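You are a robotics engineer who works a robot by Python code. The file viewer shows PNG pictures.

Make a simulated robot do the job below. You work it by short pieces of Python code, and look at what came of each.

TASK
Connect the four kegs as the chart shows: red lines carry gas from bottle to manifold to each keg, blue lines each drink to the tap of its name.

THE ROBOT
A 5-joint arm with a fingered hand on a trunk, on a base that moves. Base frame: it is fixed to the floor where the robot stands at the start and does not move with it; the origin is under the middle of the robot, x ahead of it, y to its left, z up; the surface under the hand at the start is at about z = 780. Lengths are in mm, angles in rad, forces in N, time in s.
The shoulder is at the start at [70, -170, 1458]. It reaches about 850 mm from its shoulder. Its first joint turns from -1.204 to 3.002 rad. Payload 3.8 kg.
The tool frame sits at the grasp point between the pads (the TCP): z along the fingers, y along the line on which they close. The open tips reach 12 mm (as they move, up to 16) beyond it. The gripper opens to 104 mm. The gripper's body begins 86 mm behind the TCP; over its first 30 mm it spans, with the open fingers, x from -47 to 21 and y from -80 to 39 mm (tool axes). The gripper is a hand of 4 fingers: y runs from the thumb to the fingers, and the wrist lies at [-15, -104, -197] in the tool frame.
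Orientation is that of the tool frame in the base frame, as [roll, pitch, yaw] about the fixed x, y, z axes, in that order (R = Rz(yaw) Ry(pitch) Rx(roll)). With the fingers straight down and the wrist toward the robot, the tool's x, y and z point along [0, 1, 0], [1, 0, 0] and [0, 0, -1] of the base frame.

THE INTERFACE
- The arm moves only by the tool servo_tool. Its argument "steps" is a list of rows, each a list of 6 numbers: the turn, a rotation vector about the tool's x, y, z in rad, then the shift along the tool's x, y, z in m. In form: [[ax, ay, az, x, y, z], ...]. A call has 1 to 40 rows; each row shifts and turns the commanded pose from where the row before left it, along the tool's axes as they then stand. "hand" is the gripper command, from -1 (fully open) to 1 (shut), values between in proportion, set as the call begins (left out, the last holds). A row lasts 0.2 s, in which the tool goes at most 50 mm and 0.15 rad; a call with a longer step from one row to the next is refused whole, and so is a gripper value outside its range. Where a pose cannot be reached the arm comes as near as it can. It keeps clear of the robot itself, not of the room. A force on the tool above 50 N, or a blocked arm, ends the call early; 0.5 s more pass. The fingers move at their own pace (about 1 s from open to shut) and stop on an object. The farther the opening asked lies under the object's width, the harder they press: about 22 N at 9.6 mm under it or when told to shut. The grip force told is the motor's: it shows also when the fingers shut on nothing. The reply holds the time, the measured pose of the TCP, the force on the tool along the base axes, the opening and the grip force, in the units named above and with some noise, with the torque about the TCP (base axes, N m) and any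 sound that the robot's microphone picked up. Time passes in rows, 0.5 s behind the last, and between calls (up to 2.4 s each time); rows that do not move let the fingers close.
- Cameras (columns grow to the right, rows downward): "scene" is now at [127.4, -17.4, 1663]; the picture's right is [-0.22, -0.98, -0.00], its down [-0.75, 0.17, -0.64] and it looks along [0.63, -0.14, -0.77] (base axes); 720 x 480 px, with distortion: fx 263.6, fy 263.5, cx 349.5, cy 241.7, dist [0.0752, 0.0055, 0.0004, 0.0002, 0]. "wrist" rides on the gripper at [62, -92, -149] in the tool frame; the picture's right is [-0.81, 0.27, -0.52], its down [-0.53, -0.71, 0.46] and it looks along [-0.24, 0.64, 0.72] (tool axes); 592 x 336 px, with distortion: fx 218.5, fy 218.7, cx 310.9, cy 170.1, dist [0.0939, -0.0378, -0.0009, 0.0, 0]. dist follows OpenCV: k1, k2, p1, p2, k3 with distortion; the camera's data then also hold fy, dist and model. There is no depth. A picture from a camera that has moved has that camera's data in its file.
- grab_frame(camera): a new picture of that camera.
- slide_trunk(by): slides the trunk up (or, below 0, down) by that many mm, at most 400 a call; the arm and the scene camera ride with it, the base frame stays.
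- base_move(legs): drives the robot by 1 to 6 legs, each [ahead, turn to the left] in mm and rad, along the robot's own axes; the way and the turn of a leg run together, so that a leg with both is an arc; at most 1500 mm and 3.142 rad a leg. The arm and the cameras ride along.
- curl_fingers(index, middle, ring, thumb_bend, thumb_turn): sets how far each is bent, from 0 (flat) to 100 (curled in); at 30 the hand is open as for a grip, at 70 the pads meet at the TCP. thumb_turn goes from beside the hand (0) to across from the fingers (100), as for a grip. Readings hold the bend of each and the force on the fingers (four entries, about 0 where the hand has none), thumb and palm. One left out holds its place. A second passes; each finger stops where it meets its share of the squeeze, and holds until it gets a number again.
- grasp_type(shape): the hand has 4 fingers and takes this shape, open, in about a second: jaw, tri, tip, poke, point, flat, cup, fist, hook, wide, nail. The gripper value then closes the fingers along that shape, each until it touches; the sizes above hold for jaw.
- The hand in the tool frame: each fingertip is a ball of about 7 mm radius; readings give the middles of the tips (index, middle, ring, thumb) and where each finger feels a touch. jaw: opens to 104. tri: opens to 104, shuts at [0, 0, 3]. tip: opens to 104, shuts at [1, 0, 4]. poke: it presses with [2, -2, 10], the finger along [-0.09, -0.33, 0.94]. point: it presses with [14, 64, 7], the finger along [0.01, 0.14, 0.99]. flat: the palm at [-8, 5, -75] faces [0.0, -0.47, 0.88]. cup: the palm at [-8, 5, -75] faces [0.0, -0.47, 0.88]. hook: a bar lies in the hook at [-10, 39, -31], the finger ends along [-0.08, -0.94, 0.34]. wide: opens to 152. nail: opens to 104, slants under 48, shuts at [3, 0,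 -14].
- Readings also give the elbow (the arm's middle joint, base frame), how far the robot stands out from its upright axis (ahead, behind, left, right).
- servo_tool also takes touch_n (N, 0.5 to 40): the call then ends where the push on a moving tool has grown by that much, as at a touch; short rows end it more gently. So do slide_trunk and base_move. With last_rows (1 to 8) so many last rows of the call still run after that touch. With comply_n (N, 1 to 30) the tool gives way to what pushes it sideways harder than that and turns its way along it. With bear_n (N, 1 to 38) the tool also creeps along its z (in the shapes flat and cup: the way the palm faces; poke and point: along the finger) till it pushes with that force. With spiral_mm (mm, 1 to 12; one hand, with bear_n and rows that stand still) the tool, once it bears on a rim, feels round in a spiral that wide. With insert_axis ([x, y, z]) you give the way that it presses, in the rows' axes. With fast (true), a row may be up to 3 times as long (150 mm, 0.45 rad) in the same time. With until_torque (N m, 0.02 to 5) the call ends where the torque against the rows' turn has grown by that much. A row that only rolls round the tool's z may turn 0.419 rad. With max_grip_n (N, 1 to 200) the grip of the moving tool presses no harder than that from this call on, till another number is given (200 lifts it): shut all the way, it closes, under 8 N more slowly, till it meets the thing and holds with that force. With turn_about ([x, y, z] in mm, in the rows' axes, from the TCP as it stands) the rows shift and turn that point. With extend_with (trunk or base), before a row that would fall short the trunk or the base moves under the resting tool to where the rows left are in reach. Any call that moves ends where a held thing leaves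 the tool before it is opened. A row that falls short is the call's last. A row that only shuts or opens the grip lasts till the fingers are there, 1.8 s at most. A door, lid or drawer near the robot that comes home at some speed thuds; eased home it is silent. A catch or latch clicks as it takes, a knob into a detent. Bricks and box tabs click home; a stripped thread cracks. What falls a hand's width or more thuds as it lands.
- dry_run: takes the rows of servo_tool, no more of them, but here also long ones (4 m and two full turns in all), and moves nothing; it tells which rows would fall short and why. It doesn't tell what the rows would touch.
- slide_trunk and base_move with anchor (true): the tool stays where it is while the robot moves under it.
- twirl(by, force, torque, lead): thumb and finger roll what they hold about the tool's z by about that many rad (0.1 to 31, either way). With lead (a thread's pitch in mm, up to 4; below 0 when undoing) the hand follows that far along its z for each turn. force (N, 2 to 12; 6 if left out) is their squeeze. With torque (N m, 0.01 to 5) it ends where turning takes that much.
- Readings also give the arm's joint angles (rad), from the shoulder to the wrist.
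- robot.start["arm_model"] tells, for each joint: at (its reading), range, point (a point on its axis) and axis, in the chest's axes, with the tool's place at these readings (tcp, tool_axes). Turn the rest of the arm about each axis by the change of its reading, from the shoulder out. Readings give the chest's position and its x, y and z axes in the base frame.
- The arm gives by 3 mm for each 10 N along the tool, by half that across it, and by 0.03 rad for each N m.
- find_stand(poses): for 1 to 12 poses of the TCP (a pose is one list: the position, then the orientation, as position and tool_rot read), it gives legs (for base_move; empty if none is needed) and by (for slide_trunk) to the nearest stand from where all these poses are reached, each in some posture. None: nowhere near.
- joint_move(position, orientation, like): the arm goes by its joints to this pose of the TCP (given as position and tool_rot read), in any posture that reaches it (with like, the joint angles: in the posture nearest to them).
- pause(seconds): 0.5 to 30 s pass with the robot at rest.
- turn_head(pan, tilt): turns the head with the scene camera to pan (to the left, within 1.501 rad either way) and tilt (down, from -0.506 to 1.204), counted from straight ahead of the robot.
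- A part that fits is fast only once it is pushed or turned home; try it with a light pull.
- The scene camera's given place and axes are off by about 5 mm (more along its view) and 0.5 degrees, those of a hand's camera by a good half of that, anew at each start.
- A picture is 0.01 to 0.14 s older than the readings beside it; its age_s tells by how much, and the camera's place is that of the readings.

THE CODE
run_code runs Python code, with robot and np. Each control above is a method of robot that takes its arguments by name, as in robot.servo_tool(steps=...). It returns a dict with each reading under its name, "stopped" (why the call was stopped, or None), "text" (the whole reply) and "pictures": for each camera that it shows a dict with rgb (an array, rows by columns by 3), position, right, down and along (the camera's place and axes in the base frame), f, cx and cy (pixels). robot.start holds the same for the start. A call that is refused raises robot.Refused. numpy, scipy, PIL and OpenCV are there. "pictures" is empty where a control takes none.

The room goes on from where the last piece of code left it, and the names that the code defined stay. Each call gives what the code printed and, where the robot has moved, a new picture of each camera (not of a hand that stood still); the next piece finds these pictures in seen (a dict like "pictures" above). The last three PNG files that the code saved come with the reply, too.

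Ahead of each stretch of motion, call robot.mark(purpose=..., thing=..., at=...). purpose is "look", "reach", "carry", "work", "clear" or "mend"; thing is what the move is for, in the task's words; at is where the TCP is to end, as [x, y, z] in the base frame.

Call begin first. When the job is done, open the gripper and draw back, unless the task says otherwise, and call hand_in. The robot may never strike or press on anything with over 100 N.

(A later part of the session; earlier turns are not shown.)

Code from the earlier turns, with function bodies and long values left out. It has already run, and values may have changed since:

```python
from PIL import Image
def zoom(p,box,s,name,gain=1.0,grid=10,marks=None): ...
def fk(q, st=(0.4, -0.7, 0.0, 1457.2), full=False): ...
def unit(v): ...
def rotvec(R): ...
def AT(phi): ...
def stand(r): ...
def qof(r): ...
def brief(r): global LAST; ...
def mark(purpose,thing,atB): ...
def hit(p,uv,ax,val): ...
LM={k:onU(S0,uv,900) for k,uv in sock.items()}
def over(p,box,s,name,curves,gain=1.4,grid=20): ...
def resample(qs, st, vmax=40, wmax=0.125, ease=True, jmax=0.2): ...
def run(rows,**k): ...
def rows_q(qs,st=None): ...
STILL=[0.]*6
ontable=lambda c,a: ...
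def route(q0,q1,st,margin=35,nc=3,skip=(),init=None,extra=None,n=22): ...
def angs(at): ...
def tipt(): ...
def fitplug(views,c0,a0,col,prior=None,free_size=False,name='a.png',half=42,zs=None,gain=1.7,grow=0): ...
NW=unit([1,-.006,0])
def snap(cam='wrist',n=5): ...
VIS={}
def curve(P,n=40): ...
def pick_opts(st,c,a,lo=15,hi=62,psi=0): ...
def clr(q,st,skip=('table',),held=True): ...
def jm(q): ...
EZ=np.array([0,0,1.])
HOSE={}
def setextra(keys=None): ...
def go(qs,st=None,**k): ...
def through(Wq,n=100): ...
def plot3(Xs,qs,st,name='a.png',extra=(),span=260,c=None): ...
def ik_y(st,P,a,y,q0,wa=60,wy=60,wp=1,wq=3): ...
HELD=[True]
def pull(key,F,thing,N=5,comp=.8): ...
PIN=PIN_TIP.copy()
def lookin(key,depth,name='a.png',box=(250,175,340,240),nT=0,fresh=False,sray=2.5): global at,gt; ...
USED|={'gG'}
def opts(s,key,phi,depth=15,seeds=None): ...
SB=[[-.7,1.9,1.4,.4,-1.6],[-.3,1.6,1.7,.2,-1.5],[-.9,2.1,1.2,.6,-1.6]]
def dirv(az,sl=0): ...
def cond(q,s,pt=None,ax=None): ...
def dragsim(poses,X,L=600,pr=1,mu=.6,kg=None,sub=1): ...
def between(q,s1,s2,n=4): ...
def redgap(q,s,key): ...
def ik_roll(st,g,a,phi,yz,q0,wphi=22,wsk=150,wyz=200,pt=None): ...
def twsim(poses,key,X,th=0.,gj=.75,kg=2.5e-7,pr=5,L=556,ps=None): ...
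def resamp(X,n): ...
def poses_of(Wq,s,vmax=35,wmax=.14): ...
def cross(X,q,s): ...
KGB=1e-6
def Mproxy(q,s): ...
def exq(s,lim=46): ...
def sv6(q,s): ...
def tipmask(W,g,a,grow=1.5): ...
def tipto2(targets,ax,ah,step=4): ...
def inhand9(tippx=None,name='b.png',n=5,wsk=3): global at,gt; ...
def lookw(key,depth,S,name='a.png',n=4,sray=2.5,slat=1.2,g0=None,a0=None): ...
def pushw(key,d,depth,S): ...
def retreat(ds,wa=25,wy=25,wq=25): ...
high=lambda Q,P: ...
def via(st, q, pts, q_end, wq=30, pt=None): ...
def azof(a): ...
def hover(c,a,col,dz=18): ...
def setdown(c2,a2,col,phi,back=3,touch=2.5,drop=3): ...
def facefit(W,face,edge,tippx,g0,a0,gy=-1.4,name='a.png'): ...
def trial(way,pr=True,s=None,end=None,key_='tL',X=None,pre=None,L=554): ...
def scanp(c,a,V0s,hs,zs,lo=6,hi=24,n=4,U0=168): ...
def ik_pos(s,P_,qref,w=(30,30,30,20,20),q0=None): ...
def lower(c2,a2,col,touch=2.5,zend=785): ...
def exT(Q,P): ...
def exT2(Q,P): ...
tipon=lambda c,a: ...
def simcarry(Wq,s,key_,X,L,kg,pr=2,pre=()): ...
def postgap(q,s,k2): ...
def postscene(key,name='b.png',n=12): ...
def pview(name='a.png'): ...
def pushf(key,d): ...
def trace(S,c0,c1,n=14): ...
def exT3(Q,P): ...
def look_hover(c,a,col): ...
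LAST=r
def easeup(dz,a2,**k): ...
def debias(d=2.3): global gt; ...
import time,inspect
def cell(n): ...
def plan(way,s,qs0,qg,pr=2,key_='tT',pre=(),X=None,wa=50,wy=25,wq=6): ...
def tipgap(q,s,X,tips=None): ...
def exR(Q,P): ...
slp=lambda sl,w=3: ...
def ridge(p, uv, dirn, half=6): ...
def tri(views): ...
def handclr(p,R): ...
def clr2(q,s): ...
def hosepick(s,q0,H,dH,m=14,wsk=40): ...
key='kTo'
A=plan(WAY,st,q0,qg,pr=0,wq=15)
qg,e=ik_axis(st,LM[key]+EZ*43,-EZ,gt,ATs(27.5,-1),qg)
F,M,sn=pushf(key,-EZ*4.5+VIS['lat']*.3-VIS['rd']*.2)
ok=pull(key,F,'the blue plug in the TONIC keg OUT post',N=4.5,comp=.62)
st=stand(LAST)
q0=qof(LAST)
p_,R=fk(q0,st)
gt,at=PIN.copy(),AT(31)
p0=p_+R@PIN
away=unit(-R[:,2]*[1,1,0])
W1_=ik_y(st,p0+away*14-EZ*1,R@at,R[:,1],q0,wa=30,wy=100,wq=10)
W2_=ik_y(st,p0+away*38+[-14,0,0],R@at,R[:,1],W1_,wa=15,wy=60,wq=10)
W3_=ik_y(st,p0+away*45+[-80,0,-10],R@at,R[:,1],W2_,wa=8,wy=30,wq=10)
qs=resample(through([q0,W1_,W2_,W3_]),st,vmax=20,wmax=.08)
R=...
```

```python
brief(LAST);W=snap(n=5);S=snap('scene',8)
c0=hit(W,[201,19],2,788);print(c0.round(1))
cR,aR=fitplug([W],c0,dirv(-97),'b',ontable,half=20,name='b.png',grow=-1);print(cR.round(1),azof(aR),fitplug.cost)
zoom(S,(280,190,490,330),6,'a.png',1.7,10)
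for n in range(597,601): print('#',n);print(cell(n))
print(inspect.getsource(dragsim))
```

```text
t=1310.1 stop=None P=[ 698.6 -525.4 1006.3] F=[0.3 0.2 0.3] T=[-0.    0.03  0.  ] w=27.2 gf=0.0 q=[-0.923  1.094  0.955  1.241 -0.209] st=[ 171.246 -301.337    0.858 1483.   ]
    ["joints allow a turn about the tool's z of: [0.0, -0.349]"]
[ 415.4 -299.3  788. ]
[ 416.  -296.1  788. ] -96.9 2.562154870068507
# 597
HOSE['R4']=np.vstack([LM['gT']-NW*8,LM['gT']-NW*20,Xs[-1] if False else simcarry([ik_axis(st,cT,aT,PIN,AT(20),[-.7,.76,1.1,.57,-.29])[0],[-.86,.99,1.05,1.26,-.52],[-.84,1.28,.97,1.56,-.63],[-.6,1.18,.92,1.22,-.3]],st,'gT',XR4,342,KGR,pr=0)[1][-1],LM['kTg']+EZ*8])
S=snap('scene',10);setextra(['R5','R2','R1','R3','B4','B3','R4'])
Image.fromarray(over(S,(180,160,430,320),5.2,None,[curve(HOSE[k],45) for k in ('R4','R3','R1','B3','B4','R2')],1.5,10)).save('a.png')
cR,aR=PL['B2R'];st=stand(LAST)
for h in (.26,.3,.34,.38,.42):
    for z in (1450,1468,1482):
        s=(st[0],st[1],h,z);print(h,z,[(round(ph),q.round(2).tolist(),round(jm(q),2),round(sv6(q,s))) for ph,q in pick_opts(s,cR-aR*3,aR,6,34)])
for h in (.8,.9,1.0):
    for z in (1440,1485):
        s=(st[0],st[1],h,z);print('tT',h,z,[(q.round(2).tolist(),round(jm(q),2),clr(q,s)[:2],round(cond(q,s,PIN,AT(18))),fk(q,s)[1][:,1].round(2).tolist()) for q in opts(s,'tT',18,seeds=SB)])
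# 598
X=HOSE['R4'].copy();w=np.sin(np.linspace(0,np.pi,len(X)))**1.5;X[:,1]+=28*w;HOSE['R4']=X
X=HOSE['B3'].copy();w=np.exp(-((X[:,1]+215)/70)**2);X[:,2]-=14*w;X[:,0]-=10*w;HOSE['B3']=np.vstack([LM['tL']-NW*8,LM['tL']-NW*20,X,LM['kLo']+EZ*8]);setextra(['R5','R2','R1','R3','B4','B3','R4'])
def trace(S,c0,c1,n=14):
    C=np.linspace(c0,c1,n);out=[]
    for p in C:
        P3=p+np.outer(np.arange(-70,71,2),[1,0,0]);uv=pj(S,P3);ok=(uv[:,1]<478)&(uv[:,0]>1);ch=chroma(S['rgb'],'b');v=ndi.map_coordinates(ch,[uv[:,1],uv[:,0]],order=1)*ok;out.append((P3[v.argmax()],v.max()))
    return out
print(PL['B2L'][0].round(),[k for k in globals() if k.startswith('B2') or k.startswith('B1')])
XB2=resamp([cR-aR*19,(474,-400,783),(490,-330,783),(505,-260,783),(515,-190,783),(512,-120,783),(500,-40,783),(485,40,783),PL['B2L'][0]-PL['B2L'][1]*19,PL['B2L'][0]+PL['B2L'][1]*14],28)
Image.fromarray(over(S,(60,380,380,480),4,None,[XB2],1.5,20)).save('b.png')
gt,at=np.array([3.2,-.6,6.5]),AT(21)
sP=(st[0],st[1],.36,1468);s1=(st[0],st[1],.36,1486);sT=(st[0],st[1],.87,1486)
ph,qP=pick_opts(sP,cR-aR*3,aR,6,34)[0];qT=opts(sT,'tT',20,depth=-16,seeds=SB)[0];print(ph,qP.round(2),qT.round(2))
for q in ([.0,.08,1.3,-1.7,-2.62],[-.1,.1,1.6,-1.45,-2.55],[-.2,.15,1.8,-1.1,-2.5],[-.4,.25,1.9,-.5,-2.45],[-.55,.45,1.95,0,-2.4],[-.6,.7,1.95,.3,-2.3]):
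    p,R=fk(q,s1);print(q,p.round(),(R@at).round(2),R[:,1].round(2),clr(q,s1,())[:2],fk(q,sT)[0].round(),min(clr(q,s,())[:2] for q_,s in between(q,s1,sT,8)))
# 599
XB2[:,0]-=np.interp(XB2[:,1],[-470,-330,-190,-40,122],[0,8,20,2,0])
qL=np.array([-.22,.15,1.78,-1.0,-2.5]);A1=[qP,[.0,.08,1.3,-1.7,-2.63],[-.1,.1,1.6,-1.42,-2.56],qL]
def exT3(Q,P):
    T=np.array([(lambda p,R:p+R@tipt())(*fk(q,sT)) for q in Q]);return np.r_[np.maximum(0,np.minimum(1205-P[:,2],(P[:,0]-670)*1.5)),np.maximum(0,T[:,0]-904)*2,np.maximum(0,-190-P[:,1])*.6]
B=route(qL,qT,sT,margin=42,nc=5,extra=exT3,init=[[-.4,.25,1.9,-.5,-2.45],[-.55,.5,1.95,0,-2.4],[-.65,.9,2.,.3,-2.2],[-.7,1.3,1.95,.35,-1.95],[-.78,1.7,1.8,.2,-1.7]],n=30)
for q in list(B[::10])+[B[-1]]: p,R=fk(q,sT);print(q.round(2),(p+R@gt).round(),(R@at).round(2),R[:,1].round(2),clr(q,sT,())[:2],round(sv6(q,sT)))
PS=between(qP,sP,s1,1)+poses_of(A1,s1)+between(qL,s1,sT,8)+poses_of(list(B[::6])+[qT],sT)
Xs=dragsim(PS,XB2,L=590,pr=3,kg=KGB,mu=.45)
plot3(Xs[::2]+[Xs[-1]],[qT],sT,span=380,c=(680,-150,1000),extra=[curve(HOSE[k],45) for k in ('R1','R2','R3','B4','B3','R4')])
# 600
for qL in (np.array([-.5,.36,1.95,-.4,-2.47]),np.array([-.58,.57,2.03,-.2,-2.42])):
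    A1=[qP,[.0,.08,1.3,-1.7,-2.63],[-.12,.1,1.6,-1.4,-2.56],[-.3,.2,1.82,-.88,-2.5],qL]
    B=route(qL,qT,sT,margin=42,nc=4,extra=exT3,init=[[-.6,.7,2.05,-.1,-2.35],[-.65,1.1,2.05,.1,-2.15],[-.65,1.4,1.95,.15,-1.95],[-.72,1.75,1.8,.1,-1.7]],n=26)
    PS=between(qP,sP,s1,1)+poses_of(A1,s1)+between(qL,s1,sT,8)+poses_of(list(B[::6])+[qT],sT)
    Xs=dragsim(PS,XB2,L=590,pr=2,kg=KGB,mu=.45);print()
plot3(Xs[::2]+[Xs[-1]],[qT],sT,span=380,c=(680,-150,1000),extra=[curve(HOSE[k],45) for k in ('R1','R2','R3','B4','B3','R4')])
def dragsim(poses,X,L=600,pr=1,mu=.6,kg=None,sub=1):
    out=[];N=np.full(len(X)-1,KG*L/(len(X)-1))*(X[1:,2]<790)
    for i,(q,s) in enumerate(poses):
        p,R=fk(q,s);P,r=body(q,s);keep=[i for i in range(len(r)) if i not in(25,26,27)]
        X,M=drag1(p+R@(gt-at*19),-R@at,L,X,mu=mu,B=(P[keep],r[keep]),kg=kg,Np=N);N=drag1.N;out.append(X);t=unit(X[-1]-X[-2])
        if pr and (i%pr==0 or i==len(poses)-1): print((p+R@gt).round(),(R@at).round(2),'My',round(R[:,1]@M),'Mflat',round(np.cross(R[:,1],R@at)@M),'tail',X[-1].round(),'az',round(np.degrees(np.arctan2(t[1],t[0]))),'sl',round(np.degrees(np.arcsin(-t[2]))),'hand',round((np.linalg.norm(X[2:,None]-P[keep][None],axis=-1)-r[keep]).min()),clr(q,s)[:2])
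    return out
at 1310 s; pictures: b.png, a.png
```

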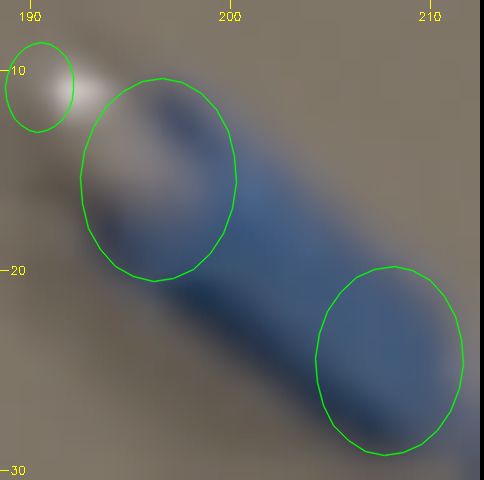

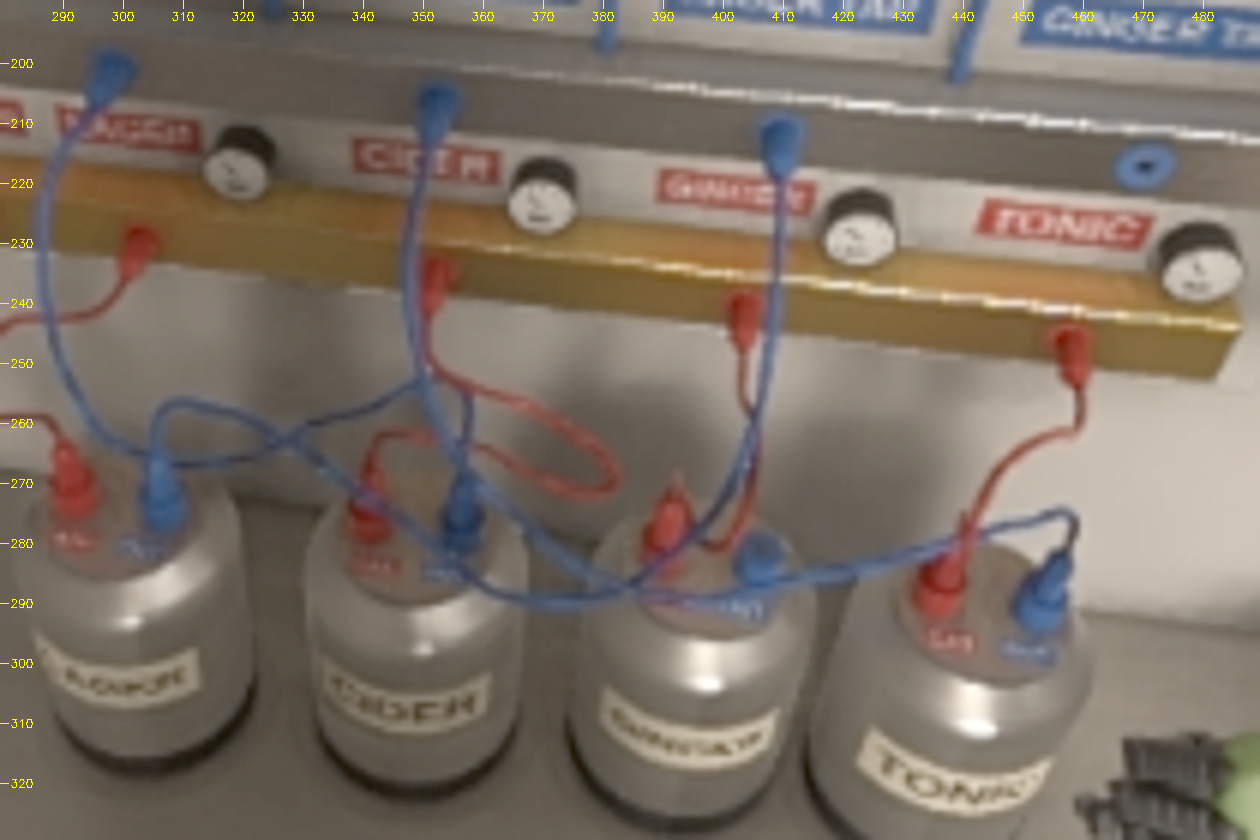

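```python
gt,at=np.array([3.2,-1.3,4.8]),AT(30);st=stand(LAST)
qk=np.array([-.609,1.042,.784,1.1,-.311])
Xs,Ms=twsim([(qg,st)]*2+[(qk,st)]*3,'tT',A[2][-1],kg=KGB,pr=0,L=554);X=Xs[-1];print(X[::2].round().tolist())
Image.fromarray(over(S,(300,190,490,310),6,None,[X],1.6,10)).save('a.png')
cR,aR=np.array([416.5,-297.5,788.]),dirv(-97)
for h in (.38,.42,.46,.5,.54,.58):
    for z in (1440,1462,1482):
        s=(st[0],st[1],h,z);print(h,z,[(round(ph),q.round(2).tolist(),round(jm(q),2),clr(q,s)[:3],round(sv6(q,s))) for ph,q in pick_opts(s,cR-aR*3,aR,6,38)])
for h in (.46,.55,.65,.8):
    for z in (1330,1400,1484):
        s=(st[0],st[1],h,z);print('tG',h,z,[(q.round(2).tolist(),round(jm(q),2),clr(q,s)[:2],round(cond(q,s,PIN,AT(18))),fk(q,s)[1][:,1].round(2).tolist()) for q in opts(s,'tG',20,seeds=SB+[[-.6,1.5,.6,1.4,-1.9]])])
```

```text
[[886.0, -167.0, 1203.0], [845.0, -168.0, 1184.0], [818.0, -172.0, 1147.0], [801.0, -181.0, 1105.0], [790.0, -199.0, 1064.0], [783.0, -228.0, 1029.0], [781.0, -269.0, 1008.0], [782.0, -315.0, 1005.0], [787.0, -359.0, 1018.0], [794.0, -399.0, 1038.0], [805.0, -441.0, 1055.0], [817.0, -485.0, 1051.0], [823.0, -508.0, 1014.0]]
0.38 1440 [(12, [-0.0, -0.19, 1.2, -1.87, -2.48], np.float64(0.12), (1, 'self', 4), 93)]
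0.38 1462 [(13, [0.04, -0.18, 1.07, -1.78, -2.48], np.float64(0.2), (8, 'self', 3), 82)]
0.38 1482 [(14, [0.08, -0.17, 0.93, -1.68, -2.48], np.float64(0.21), (13, 'self', 2), 70)]
0.42 1440 [(15, [0.01, -0.18, 1.17, -1.88, -2.41], np.float64(0.11), (7, 'self', 3), 89)]
0.42 1462 [(16, [0.06, -0.17, 1.03, -1.78, -2.41], np.float64(0.2), (13, 'self', 3), 78)]
0.42 1482 [(17, [0.11, -0.16, 0.88, -1.69, -2.41], np.float64(0.22), (16, 'self', 2), 65)]
0.46 1440 [(18, [0.03, -0.17, 1.12, -1.89, -2.34], np.float64(0.1), (11, 'self', 3), 85)]
0.46 1462 [(19, [0.08, -0.16, 0.98, -1.79, -2.34], np.float64(0.2), (16, 'self', 2), 73)]
0.46 1482 [(20, [0.14, -0.15, 0.82, -1.69, -2.34], np.float64(0.23), (18, 'self', 2), 58)]
0.5 1440 [(22, [0.06, -0.16, 1.07, -1.9, -2.27], np.float64(0.09), (16, 'self', 2), 80)]
0.5 1462 [(23, [0.11, -0.15, 0.92, -1.79, -2.28], np.float64(0.19), (19, 'self', 2), 67)]
0.5 1482 [(24, [0.17, -0.14, 0.74, -1.68, -2.28], np.float64(0.24), (22, 'self', 2), 51)]
0.54 1440 [(26, [0.08, -0.15, 1.02, -1.9, -2.21], np.float64(0.08), (20, 'self', 2), 75)]
0.54 1462 [(27, [0.14, -0.14, 0.85, -1.79, -2.21], np.float64(0.2), (22, 'self', 2), 60)]
0.54 1482 [(29, [0.21, -0.13, 0.65, -1.66, -2.21], np.float64(0.25), (30, 'self', 2), 42)]
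0.58 1440 [(31, [0.11, -0.13, 0.95, -1.9, -2.15], np.float64(0.08), (24, 'self', 2), 68)]
0.58 1462 [(32, [0.18, -0.12, 0.76, -1.78, -2.15], np.float64(0.2), (28, 'self', 2), 52)]
0.58 1482 [(34, [0.27, -0.11, 0.51, -1.63, -2.15], np.float64(0.16), (37, 'self', 1), 29)]
tG 0.46 1330 [([-0.68, 2.03, 1.08, 1.02, -1.68], np.float64(0.45), (14, 'tapbar'), 58, [-0.0, -0.17, -0.99])]
tG 0.46 1400 [([-0.82, 2.06, 1.13, 0.86, -1.74], np.float64(0.31), (14, 'tapbar'), 63, [-0.0, -0.3, -0.95])]
tG 0.46 1484 [([-1.02, 2.16, 1.17, 0.63, -1.77], np.float64(0.11), (14, 'tapbar'), 63, [-0.0, -0.5, -0.87])]
tG 0.55 1330 [([-0.56, 1.8, 1.0, 1.14, -1.7], np.float64(0.57), (16, 'tapbar'), 52, [0.0, 0.06, -1.0])]
tG 0.55 1400 [([-0.73, 1.85, 1.05, 0.98, -1.79], np.float64(0.4), (15, 'tapbar'), 64, [-0.0, -0.12, -0.99])]
tG 0.55 1484 [([-0.95, 1.95, 1.12, 0.72, -1.84], np.float64(0.18), (14, 'tapbar'), 67, [-0.0, -0.38, -0.92])]
tG 0.65 1330 [([-0.35, 1.51, 0.83, 1.35, -1.68], np.float64(0.48), (20, 'tapbar'), 29, [0.0, 0.4, -0.92])]
tG 0.65 1400 [([-0.61, 1.61, 0.9, 1.17, -1.81], np.float64(0.53), (17, 'tapbar'), 54, [0.0, 0.11, -0.99])]
tG 0.65 1484 [([-0.86, 1.73, 1.01, 0.88, -1.9], np.float64(0.27), (14, 'tapbar'), 69, [-0.0, -0.22, -0.98])]
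tG 0.8 1330 []
tG 0.8 1400 [([-0.37, 1.33, 0.51, 1.54, -1.8], np.float64(0.16), (20, 'gauges'), 29, [0.0, 0.44, -0.9])]
tG 0.8 1484 [([-0.71, 1.44, 0.72, 1.19, -1.95], np.float64(0.37), (16, 'tapbar'), 55, [0.0, 0.03, -1.0])]
at 1310 s; pictures: a.png
```

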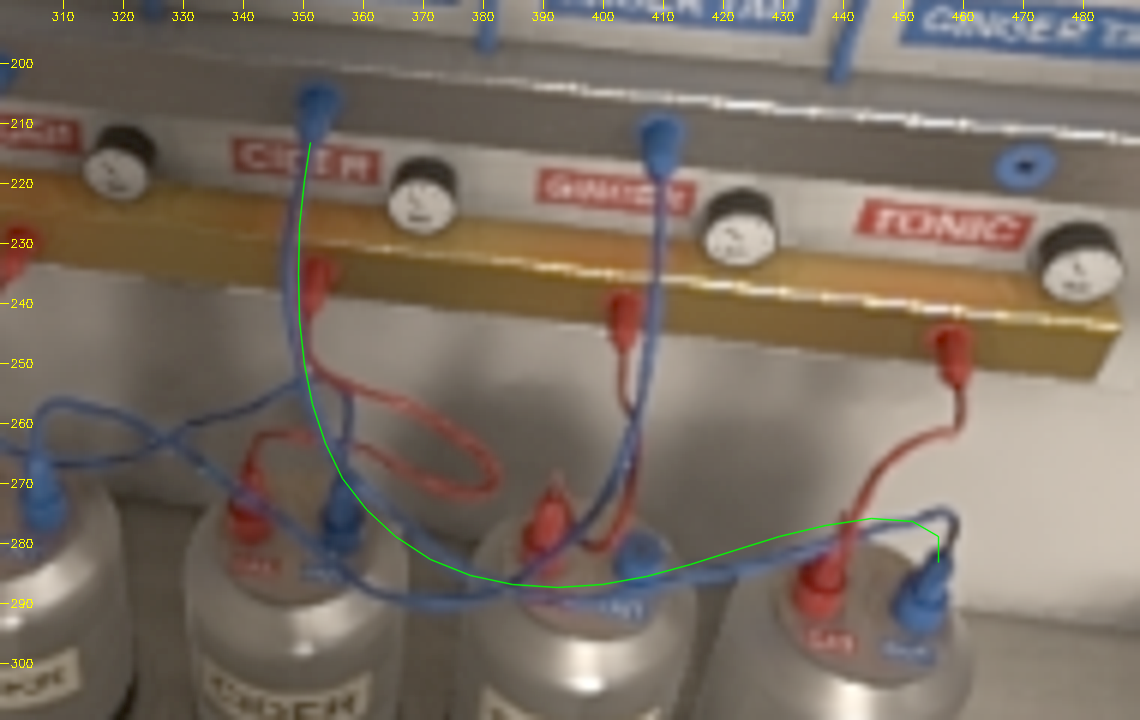

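```python
X=Xs[-1].copy();X[:,0]-=9*np.exp(-((X[:,1]+380)/110)**2);X[:,2]-=3*np.exp(-((X[:,1]+400)/90)**2);HOSE['B2']=np.vstack([LM['tT']-NW*8,LM['tT']-NW*20,X,LM['kTo']+EZ*8]);setextra(['R5','R2','R1','R3','B4','B3','R4','B2'])
pts=[hit(S,np.array(uv,float),2,784) for uv in ((187,400),(215,405),(235,410),(247,409),(275,417),(295,418),(320,429),(345,440),(365,447))];print(np.round(pts))
cL=hit(S,np.array([174.,397.]),2,788)
XB1=resamp([cR-aR*19]+[(423,-230,783)]+pts[::-1]+[cL+[0,14,0]],28);print(np.linalg.norm(np.diff(XB1,axis=0),axis=1).sum())
gt,at=np.array([3.2,-.6,5.5]),AT(23)
sP=(st[0],st[1],.5,1482.);ph,qP=pick_opts(sP,cR-aR*3,aR,6,34)[0];print(ph,qP.round(2))
for h,z in ((.65,1400),(.7,1400),(.7,1440),(.75,1440),(.8,1484),(.86,1484)):
    s=(st[0],st[1],h,z);print(h,z,[(q.round(2).tolist(),round(jm(q),2),clr(q,s)[:2],round(cond(q,s)),fk(q,s)[1][:,1].round(2).tolist()) for ph in (16,24) for q in opts(s,'tG',ph,seeds=SB+[[-.6,1.5,.6,1.4,-1.9]])])
for q in ([.1,-.12,.95,-1.72,-2.3],[-.05,-.08,1.35,-1.55,-2.35],[-.2,0,1.65,-1.2,-2.4],[-.4,.15,1.85,-.7,-2.45],[-.55,.4,1.85,-.1,-2.45],[-.65,.7,1.75,.4,-2.35],[-.7,1.,1.55,.8,-2.2],[-.7,1.3,1.25,1.05,-2.]):
    p,R=fk(q,sP);print(q,p.round(),(R@at).round(2),R[:,1].round(2),clr(q,sP,())[:2],fk(q,(st[0],st[1],.7,1420))[0].round())
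```

```text
[[ 454.  258.  784.]
 [ 451.  170.  784.]
 [ 446.  107.  784.]
 [ 453.   74.  784.]
 [ 444.  -13.  784.]
 [ 450.  -71.  784.]
 [ 435. -148.  784.]
 [ 422. -221.  784.]
 [ 416. -276.  784.]]
len 687
681.1610679772424
24.286371154825602 [ 0.17 -0.14  0.74 -1.68 -2.28]
0.65 1400 [([-0.7, 1.7, 0.86, 1.2, -1.85], np.float64(0.43), (13, 'tapbar'), 67, [-0.0, -0.01, -1.0]), ([-0.5, 1.51, 0.91, 1.16, -1.77], np.float64(0.56), (21, 'tapbar'), 46, [0.0, 0.26, -0.97])]
0.7 1400 [([-0.64, 1.6, 0.77, 1.3, -1.86], np.float64(0.42), (15, 'tapbar'), 62, [0.0, 0.08, -1.0]), ([-0.39, 1.38, 0.78, 1.31, -1.75], np.float64(0.43), (22, 'tapbar'), 31, [0.0, 0.42, -0.91])]
0.7 1440 [([-0.76, 1.64, 0.83, 1.17, -1.91], np.float64(0.37), (13, 'tapbar'), 71, [-0.0, -0.06, -1.0]), ([-0.57, 1.46, 0.86, 1.15, -1.84], np.float64(0.51), (20, 'tapbar'), 49, [0.0, 0.19, -0.98])]
0.75 1440 [([-0.71, 1.55, 0.73, 1.26, -1.92], np.float64(0.38), (14, 'tapbar'), 66, [0.0, 0.02, -1.0]), ([-0.48, 1.36, 0.72, 1.29, -1.83], np.float64(0.37), (21, 'gauges'), 39, [0.0, 0.32, -0.95])]
0.8 1484 [([-0.81, 1.52, 0.72, 1.18, -1.98], np.float64(0.32), (12, 'tapbar'), 71, [-0.0, -0.1, -1.0]), ([-0.6, 1.36, 0.7, 1.22, -1.91], np.float64(0.35), (20, 'tapbar'), 47, [0.0, 0.17, -0.99])]
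0.86 1484 [([-0.77, 1.44, 0.6, 1.29, -2.0], np.float64(0.25), (13, 'tapbar'), 65, [-0.0, -0.04, -1.0]), ([-0.54, 1.28, 0.53, 1.36, -1.91], np.float64(0.18), (21, 'tapbar'), 43, [0.0, 0.24, -0.97])]
[0.1, -0.12, 0.95, -1.72, -2.3] [ 438. -295.  801.] [-0.14 -0.99 -0.01] [-0.99  0.14 -0.07] (21, 'table') [ 432. -242.  739.]
[-0.05, -0.08, 1.35, -1.55, -2.35] [ 514. -289.  819.] [-0.11 -0.96 -0.25] [-0.9  0.2 -0.4] (25, 'self') [ 505. -221.  757.]
[-0.2, 0, 1.65, -1.2, -2.4] [ 602. -299.  870.] [ 0.09 -0.91 -0.41] [-0.63  0.27 -0.73] (51, 'self') [ 593. -213.  808.]
[-0.4, 0.15, 1.85, -0.7, -2.45] [ 654. -331.  953.] [ 0.41 -0.83 -0.38] [-0.24  0.3  -0.92] (80, 'self') [ 650. -234.  891.]
[-0.55, 0.4, 1.85, -0.1, -2.45] [ 672. -360. 1036.] [ 0.74 -0.65 -0.18] [ 0.09  0.36 -0.93] (111, 'kegG') [ 674. -260.  974.]
[-0.65, 0.7, 1.75, 0.4, -2.35] [ 664. -393. 1090.] [ 0.92 -0.38 -0.05] [ 0.15  0.47 -0.87] (98, 'x6') [ 672. -293. 1028.]
[-0.7, 1.0, 1.55, 0.8, -2.2] [ 673. -449. 1119.] [ 0.99 -0.11 -0.03] [ 0.03  0.5  -0.87] (84, 'x6') [ 692. -346. 1057.]
[-0.7, 1.3, 1.25, 1.05, -2.0] [ 740. -535. 1155.] [ 1.   -0.02 -0.1 ] [-0.09  0.34 -0.94] (74, 'x6') [ 775. -418. 1093.]
at 1310 s; pictures: none, as the robot has not moved
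```

```python
XB1=resamp([cR-aR*19]+pts[::-1][1:]+[cL+[0,14,0]],28);print(np.linalg.norm(np.diff(XB1,axis=0),axis=1).sum())
sT=(st[0],st[1],.8,1482.)
qT=opts(sT,'tG',21,depth=-16,seeds=[[-.7,1.45,.7,1.2,-1.95]])[0];print(qT.round(2))
qL=np.array([-.62,.5,1.85,.1,-2.42])
A1=[qP,[.1,-.12,.97,-1.7,-2.3],[-.07,-.07,1.4,-1.5,-2.35],[-.25,.03,1.72,-1.1,-2.4],[-.45,.2,1.88,-.55,-2.45],qL]
A2=[qL,[-.72,.8,1.65,.6,-2.35],[-.76,1.1,1.3,1.0,-2.2],[-.76,1.35,.95,1.2,-2.05],qT]
PS=poses_of(A1,sP)+between(qL,sP,sT,5)+poses_of(A2,sT)
Xs=dragsim(PS,XB1,L=590,pr=2,kg=KGB,mu=.45)
plot3(Xs[::2]+[Xs[-1]],[qT],sT,span=420,c=(680,-200,1000),extra=[curve(HOSE[k],45) for k in ('R1','R2','R3','B4','B3','R4','B2')])
print(max((fk(q,s)[0]+fk(q,s)[1]@tipt())[0] for q,s in PS))
```

```text
len 594
593.440297440996
[-0.5   1.25  0.62  1.41 -1.95]
[ 442. -294.  795.] [-0.15 -0.99 -0.02] My 12 Mflat 8 tail [456. 313. 780.] az 88 sl 4 hand 19 (26, 'self')
[ 493. -292.  806.] [-0.14 -0.98 -0.17] My 21 Mflat 24 tail [456. 309. 780.] az 88 sl 3 hand 19 (28, 'self')
[ 539. -294.  824.] [-0.08 -0.95 -0.3 ] My 26 Mflat 35 tail [455. 298. 780.] az 89 sl 3 hand 18 (29, 'self')
[ 586. -301.  853.] [ 0.02 -0.92 -0.39] My 26 Mflat 46 tail [453. 274. 780.] az 95 sl 3 hand 17 (45, 'self')
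[ 625. -312.  889.] [ 0.16 -0.89 -0.43] My 21 Mflat 56 tail [456. 242. 780.] az 103 sl 3 hand 15 (64, 'self')
[ 652. -325.  934.] [ 0.33 -0.85 -0.41] My 13 Mflat 64 tail [464. 204. 780.] az 107 sl 3 hand 12 (74, 'self')
[ 667. -340.  979.] [ 0.5  -0.79 -0.35] My 4 Mflat 68 tail [477. 165. 780.] az 109 sl 3 hand 10 (87, 'self')
[ 670. -357. 1020.] [ 0.67 -0.7  -0.24] My -5 Mflat 69 tail [490. 124. 780.] az 107 sl 3 hand 8 (104, 'self')
[ 665. -369. 1064.] [ 0.82 -0.55 -0.13] My -12 Mflat 69 tail [503.  83. 780.] az 103 sl 3 hand 6 (118, 'x6')
[ 669. -309. 1064.] [ 0.88 -0.45 -0.13] My -26 Mflat 60 tail [503.  82. 780.] az 103 sl 3 hand 3 (100, 'x3')
[ 666. -249. 1064.] [ 0.93 -0.34 -0.13] My -35 Mflat 50 tail [503.  83. 780.] az 103 sl 3 hand 2 (93, 'x3')
[ 659. -237. 1075.] [ 0.98 -0.17 -0.08] My -34 Mflat 51 tail [503.  83. 780.] az 104 sl 3 hand 2 (93, 'x3')
[ 670. -291. 1088.] [ 1.    0.07 -0.01] My -17 Mflat 69 tail [503.  83. 780.] az 103 sl 3 hand 5 (69, 'x6')
[ 705. -348. 1094.] [ 0.98  0.19 -0.04] My -5 Mflat 77 tail [516.  28. 780.] az 104 sl 3 hand 7 (41, 'x6')
[ 754. -391. 1112.] [ 0.97  0.24 -0.05] My 0 Mflat 79 tail [538. -45. 780.] az 109 sl 4 hand 8 (-12, 'x6')
[ 806. -426. 1141.] [ 0.97  0.24 -0.05] My 6 Mflat 79 tail [ 568. -116.  779.] az 115 sl 5 hand 10 (-9, 'x6')
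[ 844. -476. 1167.] [ 0.99  0.16 -0.06] My 6 Mflat 80 tail [ 604. -188.  778.] az 118 sl 8 hand 9 (-5, 'x6')
[ 875. -506. 1203.] [1.   0.03 0.01] My -12 Mflat 76 tail [ 637. -245.  777.] az 121 sl 14 hand 5 (40, 'x6')
901.620795194044
at 1310 s; pictures: a.png
```

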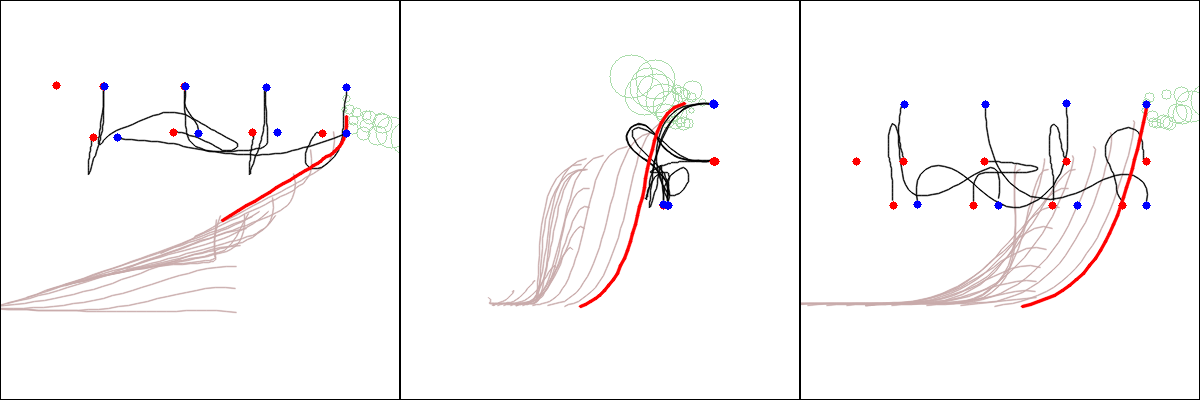

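```python
cE,aE=np.array([636.,-256,792]),dirv(121,19)
for h in (.5,.6,.7,.8,.9):
    for z in (1260,1320,1380,1440,1484):
        s=(st[0],st[1],h,z)
        T=[(q.round(2).tolist(),round(cond(q,s)),round(fk(q,s)[1][1,1],2)) for q in opts(s,'tG',22,seeds=[[-.6,1.6,.9,1.2,-1.8]]) if jm(q)>.08]
        Pk=[(round(ph),q.round(2).tolist(),clr(q,s)[0]) for ph,q in pick_opts(s,cE-aE*2.5,aE,4,44) if jm(q)>.08]
        K=[(q.round(2).tolist(),round(cond(q,s)),fk(q,s)[1][:2,1].round(2).tolist(),redgap(q,s,'kGo')[0]) for q in opts(s,'kGo',22,seeds=[[-.45,1.,1.4,.5,-.45]]) if jm(q)>.08]
        print(h,z,'T',T,'\n      P',Pk,'K',K)
```

```text
0.5 1260 T [([-0.46, 1.89, 1.03, 1.16, -1.56], 47, np.float64(0.1))] 
      P [(14, [-0.14, 0.11, 2.08, -1.28, 0.01], 74)] K []
0.5 1320 T [([-0.58, 1.89, 1.07, 1.06, -1.66], 57, np.float64(-0.0))] 
      P [(14, [-0.17, 0.09, 1.89, -1.07, 0.0], 72)] K [([-0.1, 0.59, 2.04, -0.72, -0.71], 51, [0.32, 0.95], np.float64(0.3))]
0.5 1380 T [([-0.71, 1.92, 1.11, 0.92, -1.73], 65, np.float64(-0.14))] 
      P [(14, [-0.16, 0.07, 1.67, -0.86, -0.01], 69)] K [([-0.14, 0.52, 1.87, -0.49, -0.79], 61, [0.28, 0.96], np.float64(2.1))]
0.5 1440 T [([-0.86, 1.98, 1.16, 0.76, -1.78], 68, np.float64(-0.31))] 
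      P [(15, [-0.11, 0.06, 1.41, -0.65, -0.02], 68)] K [([-0.13, 0.44, 1.67, -0.3, -0.87], 68, [0.26, 0.96], np.float64(2.7))]
0.5 1484 T [([-0.97, 2.05, 1.19, 0.62, -1.79], 67, np.float64(-0.43))] 
      P [(15, [-0.05, 0.05, 1.17, -0.47, -0.03], 66)] K [([-0.1, 0.38, 1.51, -0.15, -0.93], 69, [0.26, 0.96], np.float64(2.8))]
0.6 1260 T [] 
      P [(12, [-0.22, 0.26, 2.12, -1.26, 0.22], 70)] K [([-0.48, 1.51, 1.56, 0.76, -0.14], 78, [-0.65, 0.76], np.float64(37.5))]
0.6 1320 T [([-0.38, 1.59, 0.94, 1.24, -1.65], 37, np.float64(0.34))] 
      P [(13, [-0.24, 0.21, 1.93, -1.05, 0.18], 75)] K [([-0.48, 1.29, 1.72, 0.32, -0.23], 39, [-0.38, 0.92], np.float64(29.6))]
0.6 1380 T [([-0.57, 1.66, 0.98, 1.11, -1.76], 57, np.float64(0.12))] 
      P [(14, [-0.22, 0.17, 1.71, -0.85, 0.15], 79)] K [([-0.35, 0.87, 1.83, -0.19, -0.48], 33, [0.03, 1.0], np.float64(12.7))]
0.6 1440 T [([-0.75, 1.74, 1.04, 0.93, -1.83], 69, np.float64(-0.1))] 
      P [(15, [-0.17, 0.14, 1.45, -0.64, 0.12], 78)] K [([-0.27, 0.66, 1.66, -0.13, -0.67], 55, [0.11, 0.99], np.float64(9.4))]
0.6 1484 T [([-0.88, 1.81, 1.1, 0.77, -1.86], 72, np.float64(-0.27))] 
      P [(15, [-0.1, 0.12, 1.21, -0.47, 0.1], 76)] K [([-0.22, 0.55, 1.51, -0.03, -0.77], 62, [0.14, 0.99], np.float64(8.2))]
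0.7 1260 T [] 
      P [(11, [-0.29, 0.36, 2.16, -1.26, 0.34], 84)] K [([-0.54, 1.53, 1.3, 1.16, -0.22], 108, [-0.82, 0.57], np.float64(43.5))]
0.7 1320 T [] 
      P [(13, [-0.32, 0.34, 1.97, -1.02, 0.37], 74)] K [([-0.56, 1.39, 1.4, 0.89, -0.27], 96, [-0.69, 0.72], np.float64(38.8))]
0.7 1380 T [([-0.37, 1.4, 0.75, 1.37, -1.74], 31, np.float64(0.43))] 
      P [(15, [-0.29, 0.27, 1.74, -0.83, 0.31], 80)] K [([-0.53, 1.18, 1.5, 0.55, -0.35], 67, [-0.46, 0.89], np.float64(31.8))]
0.7 1440 T [([-0.62, 1.51, 0.86, 1.15, -1.86], 57, np.float64(0.12))] 
      P [(16, [-0.24, 0.22, 1.48, -0.62, 0.26], 83)] K [([-0.44, 0.9, 1.53, 0.25, -0.49], 53, [-0.19, 0.98], np.float64(21.7))]
0.7 1484 T [([-0.77, 1.58, 0.94, 0.97, -1.91], 68, np.float64(-0.08))] 
      P [(16, [-0.17, 0.22, 1.24, -0.43, 0.3], 70)] K [([-0.35, 0.73, 1.44, 0.2, -0.61], 56, [-0.06, 1.0], np.float64(16.5))]
0.8 1260 T [] 
      P [(10, [-0.4, 0.52, 2.19, -1.23, 0.58], 81)] K [([-0.6, 1.53, 1.08, 1.46, -0.29], 103, [-0.91, 0.41], np.float64(47.3))]
0.8 1320 T [] 
      P [(13, [-0.42, 0.47, 1.99, -0.98, 0.58], 76)] K [([-0.62, 1.4, 1.16, 1.22, -0.33], 119, [-0.82, 0.57], np.float64(43.5))]
0.8 1380 T [] 
      P [(15, [-0.38, 0.37, 1.77, -0.8, 0.49], 83)] K [([-0.6, 1.24, 1.25, 0.95, -0.37], 97, [-0.67, 0.74], np.float64(38.2))]
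0.8 1440 T [([-0.48, 1.34, 0.59, 1.4, -1.86], 41, np.float64(0.32))] 
      P [(17, [-0.32, 0.33, 1.5, -0.56, 0.49], 72)] K [([-0.54, 1.03, 1.3, 0.67, -0.45], 72, [-0.46, 0.89], np.float64(31.7))]
0.8 1484 T [([-0.66, 1.4, 0.71, 1.2, -1.93], 54, np.float64(0.09))] 
      P [(18, [-0.24, 0.28, 1.27, -0.41, 0.43], 74)] K [([-0.46, 0.87, 1.27, 0.53, -0.53], 62, [-0.3, 0.96], np.float64(26.3))]
0.9 1260 T [] 
      P [(10, [-0.54, 0.7, 2.22, -1.18, 0.84], 83)] K [([-0.67, 1.51, 0.88, 1.69, -0.37], 92, [-0.96, 0.28], np.float64(49.9))]
0.9 1320 T [] 
      P [(15, [-0.53, 0.59, 2.01, -0.94, 0.79], 81)] K [([-0.67, 1.39, 0.96, 1.47, -0.39], 107, [-0.9, 0.44], np.float64(46.5))]
0.9 1380 T [] 
      P [(17, [-0.49, 0.5, 1.78, -0.71, 0.75], 75)] K [([-0.64, 1.24, 1.04, 1.23, -0.42], 106, [-0.78, 0.62], np.float64(42.0))]
0.9 1440 T [] 
      P [(19, [-0.4, 0.4, 1.52, -0.53, 0.64], 78)] K [([-0.59, 1.07, 1.08, 0.98, -0.46], 84, [-0.62, 0.78], np.float64(36.5))]
0.9 1484 T [([-0.57, 1.28, 0.45, 1.42, -1.94], 47, np.float64(0.19))] 
      P [(19, [-0.31, 0.34, 1.29, -0.38, 0.57], 79)] K [([-0.52, 0.93, 1.07, 0.83, -0.51], 69, [-0.48, 0.88], np.float64(32.2))]
at 1310 s; pictures: none, as the robot has not moved
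```

```python
st=stand(LAST);q0=qof(LAST);sP=(st[0],st[1],.5,st[3]);gt=PIN.copy()
print([clr(q0,s,())[:3] for q,s in between(q0,st,sP,5)],fk(q0,sP)[0].round(),fk(q0,sP,True)[2][2].round())
qHv=ik_roll(sP,cR-aR*3+EZ*30,aR,24,-.02,qP,wphi=3);print(qHv.round(2),angs(fk(qHv,sP)[1].T@aR),clr(qHv,sP,()))
qPre=np.array([-.02,-.06,1.3,-1.7,-2.3]);print(fk(qPre,sP)[0].round())
B=route(q0,qHv,sP,margin=45,nc=4,n=26,init=[[-.85,.85,1.2,.7,-.7],[-.65,.55,1.5,-.1,-1.3],[-.35,.2,1.6,-1.,-1.9],[-.02,-.05,1.25,-1.7,-2.25]],extra=lambda Q,P:np.r_[np.maximum(0,Q[:,3]-1.3)*200,np.maximum(0,-1.88-Q[:,3])*300])
qs=resample(B,sP,vmax=42,wmax=.135,jmax=.17);print(len(qs))
for q in list(qs[::2])+[qs[-1]]: p,R=fk(q,sP);print(q.round(2),p.round(),R[:,2].round(2),clr(q,sP,())[:3],round(sv6(q,sP)))
print(robot.dry_run(steps=rows_q(qs,sP))['text'][:400])
```

```text
[(121, 'kegT', 20), (131, 'counter', 23), (125, 'counter', 22), (112, 'counter', 22), (106, 'counter', 22)] [ 588. -697. 1006.] [ 365. -732. 1365.]
[ 0.02 -0.14  1.11 -1.83 -2.33] phi 21.3 skew -0.0 (17, 'self', 4)
[ 495. -315.  826.]
27
[-0.92  1.09  0.96  1.24 -0.21] [ 588. -697. 1006.] [ 0.63  0.27 -0.73] (106, 'counter', 22) 115
[-0.86  0.99  1.07  0.99 -0.37] [ 605. -669.  968.] [ 0.74  0.15 -0.65] (78, 'counter', 22) 100
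[-0.77  0.86  1.2   0.66 -0.57] [ 619. -640.  926.] [ 0.81 -0.03 -0.58] (48, 'counter', 23) 85
[-0.69  0.73  1.31  0.33 -0.75] [ 629. -610.  894.] [ 0.82 -0.2  -0.54] (56, 'counter', 23) 81
[-0.6   0.62  1.4  -0.   -0.92] [ 636. -580.  872.] [ 0.78 -0.34 -0.52] (78, 'table', 18) 88
[-0.51  0.51  1.48 -0.33 -1.09] [ 638. -550.  859.] [ 0.72 -0.46 -0.52] (61, 'table', 18) 101
[-0.41  0.41  1.53 -0.66 -1.25] [ 631. -517.  851.] [ 0.63 -0.55 -0.54] (51, 'table', 18) 113
[-0.31  0.3   1.55 -0.99 -1.42] [ 613. -482.  847.] [ 0.53 -0.6  -0.6 ] (48, 'table', 18) 126
[-0.21  0.2   1.53 -1.29 -1.59] [ 584. -445.  845.] [ 0.41 -0.62 -0.67] (50, 'table', 18) 133
[-0.12  0.11  1.47 -1.53 -1.74] [ 551. -409.  844.] [ 0.3  -0.61 -0.73] (52, 'table', 19) 125
[-0.06  0.03  1.39 -1.7  -1.89] [ 515. -374.  843.] [ 0.19 -0.57 -0.8 ] (53, 'table', 20) 113
[-0.01 -0.04  1.29 -1.8  -2.06] [ 477. -340.  839.] [ 0.1  -0.51 -0.85] (42, 'self', 4) 101
[ 0.02 -0.11  1.17 -1.84 -2.24] [ 437. -308.  829.] [ 0.01 -0.42 -0.91] (25, 'self', 4) 90
[ 0.02 -0.14  1.11 -1.83 -2.33] [ 416. -293.  821.] [-0.03 -0.36 -0.93] (17, 'self', 4) 84
[ 0.02 -0.14  1.11 -1.83 -2.33] [ 416. -293.  821.] [-0.03 -0.36 -0.93] (17, 'self', 4) 84
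every row is in reach
fingertips at the last pose, as now bent (base frame): [[347.0, -259.0, 817.0], [369.0, -229.0, 862.0], [370.0, -211.0, 865.0], [392.0, -254.0, 819.0]]
at 1310 s; pictures: scene, wrist
```

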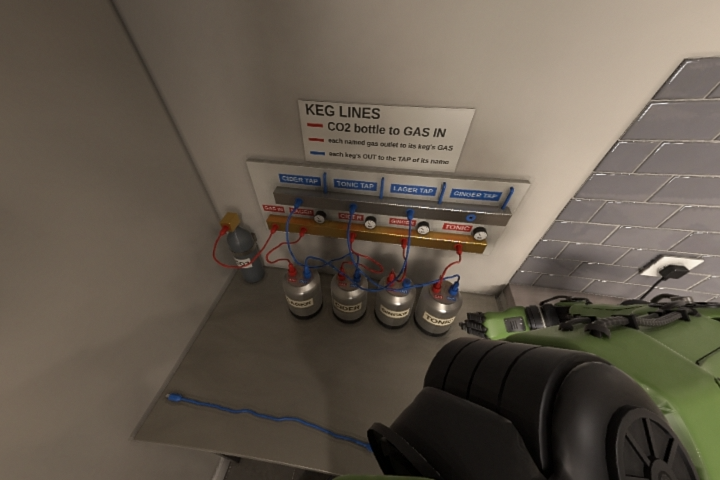

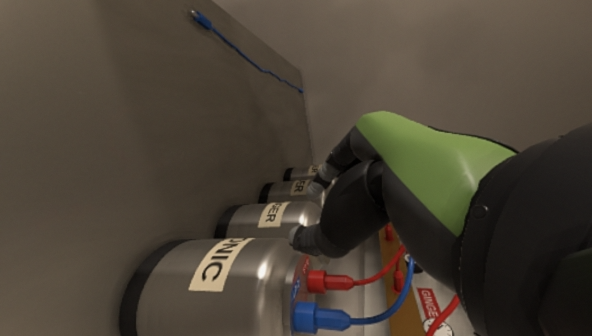

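```python
qHv=ik_roll(sP,cR-aR*3+EZ*34,aR,24,-.02,qP,wphi=3)
B=route(q0,qHv,st,margin=45,nc=4,n=26,init=[[-.85,.85,1.2,.7,-.7],[-.65,.55,1.5,-.1,-1.3],[-.35,.2,1.6,-1.,-1.9],[-.02,-.05,1.25,-1.7,-2.25]],extra=lambda Q,P:np.r_[np.maximum(0,Q[:,3]-1.3)*200,np.maximum(0,-1.88-Q[:,3])*300])
qs=resample(B,st,vmax=42,wmax=.135,jmax=.17);print(len(qs),[clr(q,st,())[:2] for q in qs[::3]],[fk(q,st)[0].round().tolist() for q in qs[::4]])
assert min(clr(q,st,('self',))[0] for q in qs)>20
mark('reach','a blue line for GINGER',cR+EZ*34)
r=go(qs,hand=.46)
brief(robot.base_move(legs=[[0,float(.5-stand(LAST)[2])]]));st=stand(LAST)
W=snap(n=4);P,R=W['pose'];c2,a2=fitplug([W],cR,aR,'b',ontable,half=40,name='a.png',grow=-1);print(c2.round(1),azof(a2),(P+R@PIN-c2).round(1),angs(R.T@a2),round(fitplug.cost,1))
```

```text
26 [(98, 'kegT'), (65, 'kegT'), (72, 'kegT'), (63, 'table'), (50, 'table'), (49, 'table'), (54, 'table'), (40, 'self'), (17, 'self')] [[700.0, -526.0, 1006.0], [690.0, -458.0, 916.0], [687.0, -392.0, 866.0], [661.0, -333.0, 850.0], [588.0, -281.0, 844.0], [496.0, -240.0, 842.0], [406.0, -210.0, 827.0]]
t=1315.5 stop=None P=[ 397.6 -205.1  826. ] F=[ 0.7  0.2 -0.2] T=[-0.03 -0.    0.02] w=26.5 gf=0.0 q=[ 0.021 -0.145  1.126 -1.848 -2.327] st=[ 170.911 -301.077    0.858 1483.   ]
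    ["joints allow a turn about the tool's z of: [0.0, 0.0]"]
t=1316.9 stop=None P=[ 414.6 -293.5  826.8] F=[-0.7 -1.6  0.4] T=[-0.01  0.01  0.02] w=26.5 gf=0.1 q=[ 0.016 -0.145  1.133 -1.852 -2.328] st=[ 170.987 -301.673    0.496 1483.   ]
[ 417.5 -298.8  788. ] -96.8 [-1.   3.3 35.5] phi 21.5 skew -0.8 1.1
at 1317 s; pictures: scene, wrist, a.png
```

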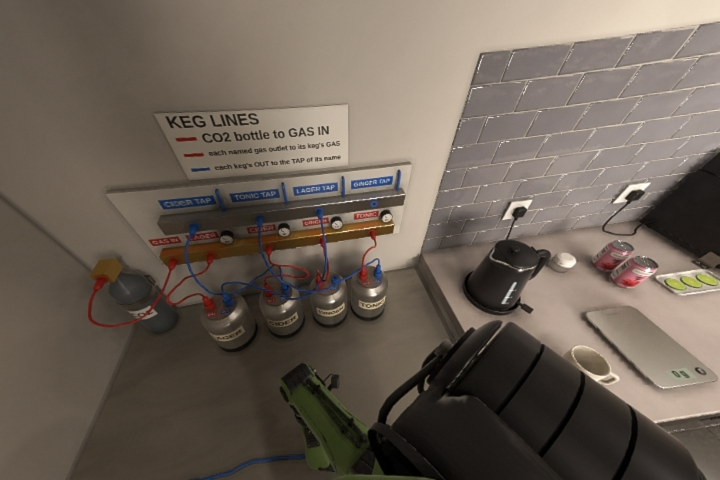

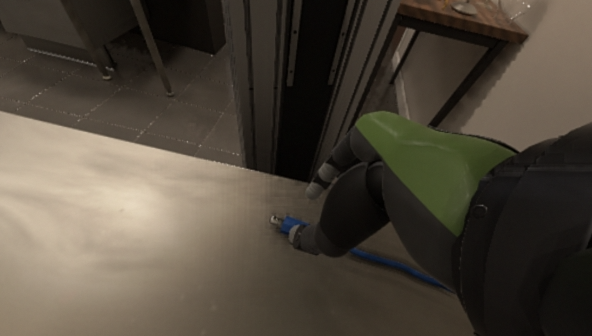

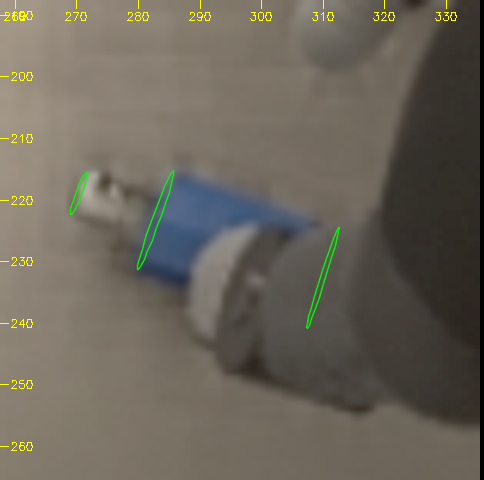

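```python
cR,aR=c2.copy(),unit(a2*[1,1,0]+aR)
pf,Rf=fk(qof(LAST),st);off=(pf+Rf@PIN)-(P+R@PIN);print(off.round(1),rotvec(R@Rf.T).round(3))
qP=ik_roll(st,cR-aR*3+EZ*17+off,aR,22,-.02,qof(LAST),wphi=3);print(qP.round(2),angs(fk(qP,st)[1].T@aR))
mark('reach','a blue line for GINGER',cR+EZ*3)
r=go(resample(through([qof(LAST),qP]),st,vmax=14,wmax=.06),hand=.5)
c2,a2=look_hover(cR,aR,'b')
```

```text
[-0.2  0.2 -0.6] [-0.    -0.001  0.001]
[ 0.06 -0.14  1.01 -1.77 -2.34] phi 21.5 skew -0.0
t=1317.6 stop=None P=[ 416.8 -293.2  807.5] F=[0.7 0.5 0.3] T=[-0.03  0.03 -0.01] w=27.7 gf=0.1 q=[ 0.059 -0.138  1.004 -1.766 -2.334] st=[ 171.295 -300.928    0.496 1483.   ]
    ["joints allow a turn about the tool's z of: [0.0, 0.0]"]
   plug [ 417.4 -299.4  788. ] -96.2 pinch-target [ 0.1  0.2 16.4] phi 21.6 skew -0.8 [-0.992  0.123 -0.02 ] 2.1
at 1318 s; pictures: scene, wrist, b.png
```

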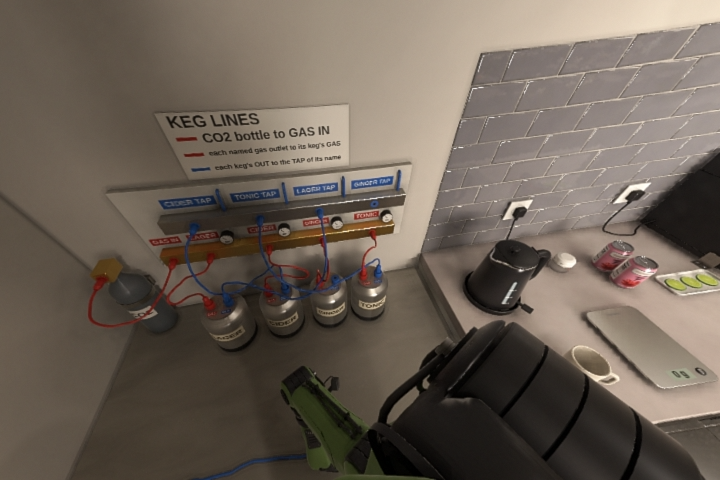

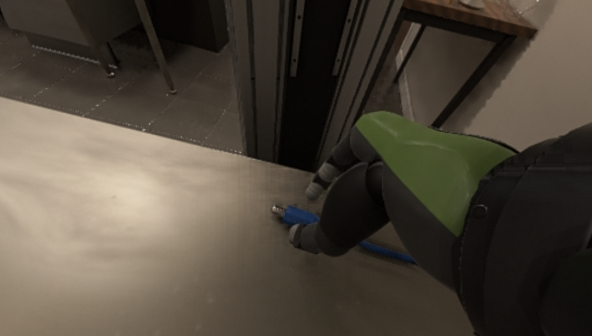

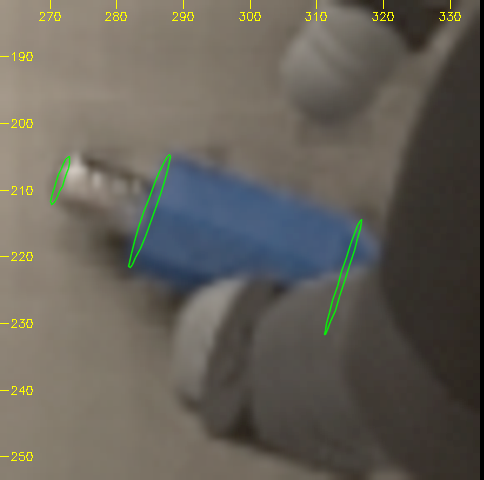

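```python
g_,a_=lower(c2,a2,'b',touch=2.5,zend=788.8)
```

```text
t=1319.4 stop=the force on the tool changed by as much as was asked; the commanded pose is now the measured one P=[ 417.2 -293.3  792.2] F=[-1.5 -0.4  0.3] T=[-0.03  0.01  0.01] w=27.8 gf=0.0 q=[ 0.059 -0.138  1.004 -1.768 -2.334] st=[ 169.186 -300.995    0.496 1468.6  ]
    ['touch: [[-5.0, 20.9, 11.3], -, -, -]', 'stopped: the force on the tool changed by as much as was asked; the commanded pose is now the measured one']
   pinch point [ 417.6 -294.9  789.3] phi 21.7 skew -0.9 y [-0.992  0.123 -0.019]
   tips [[0.0, 21.0, 3.8], [-8.8, -2.7, -47.4], [-25.2, -6.6, -55.8], [-0.7, -21.1, 2.6]] forces [0.3, 0.1, 0.1, 0.1, 0.1, 0.0] bend [60.0, 93.0, 95.0, 60.0, 100.0]
   plug in tool [ 2.8 -0.3  6.9] phi 21.7 skew 0.6 offset 2.4 [array([-5. , 20.9, 11.3]), None, None, None]
at 1319 s; pictures: scene, wrist, a.png
```

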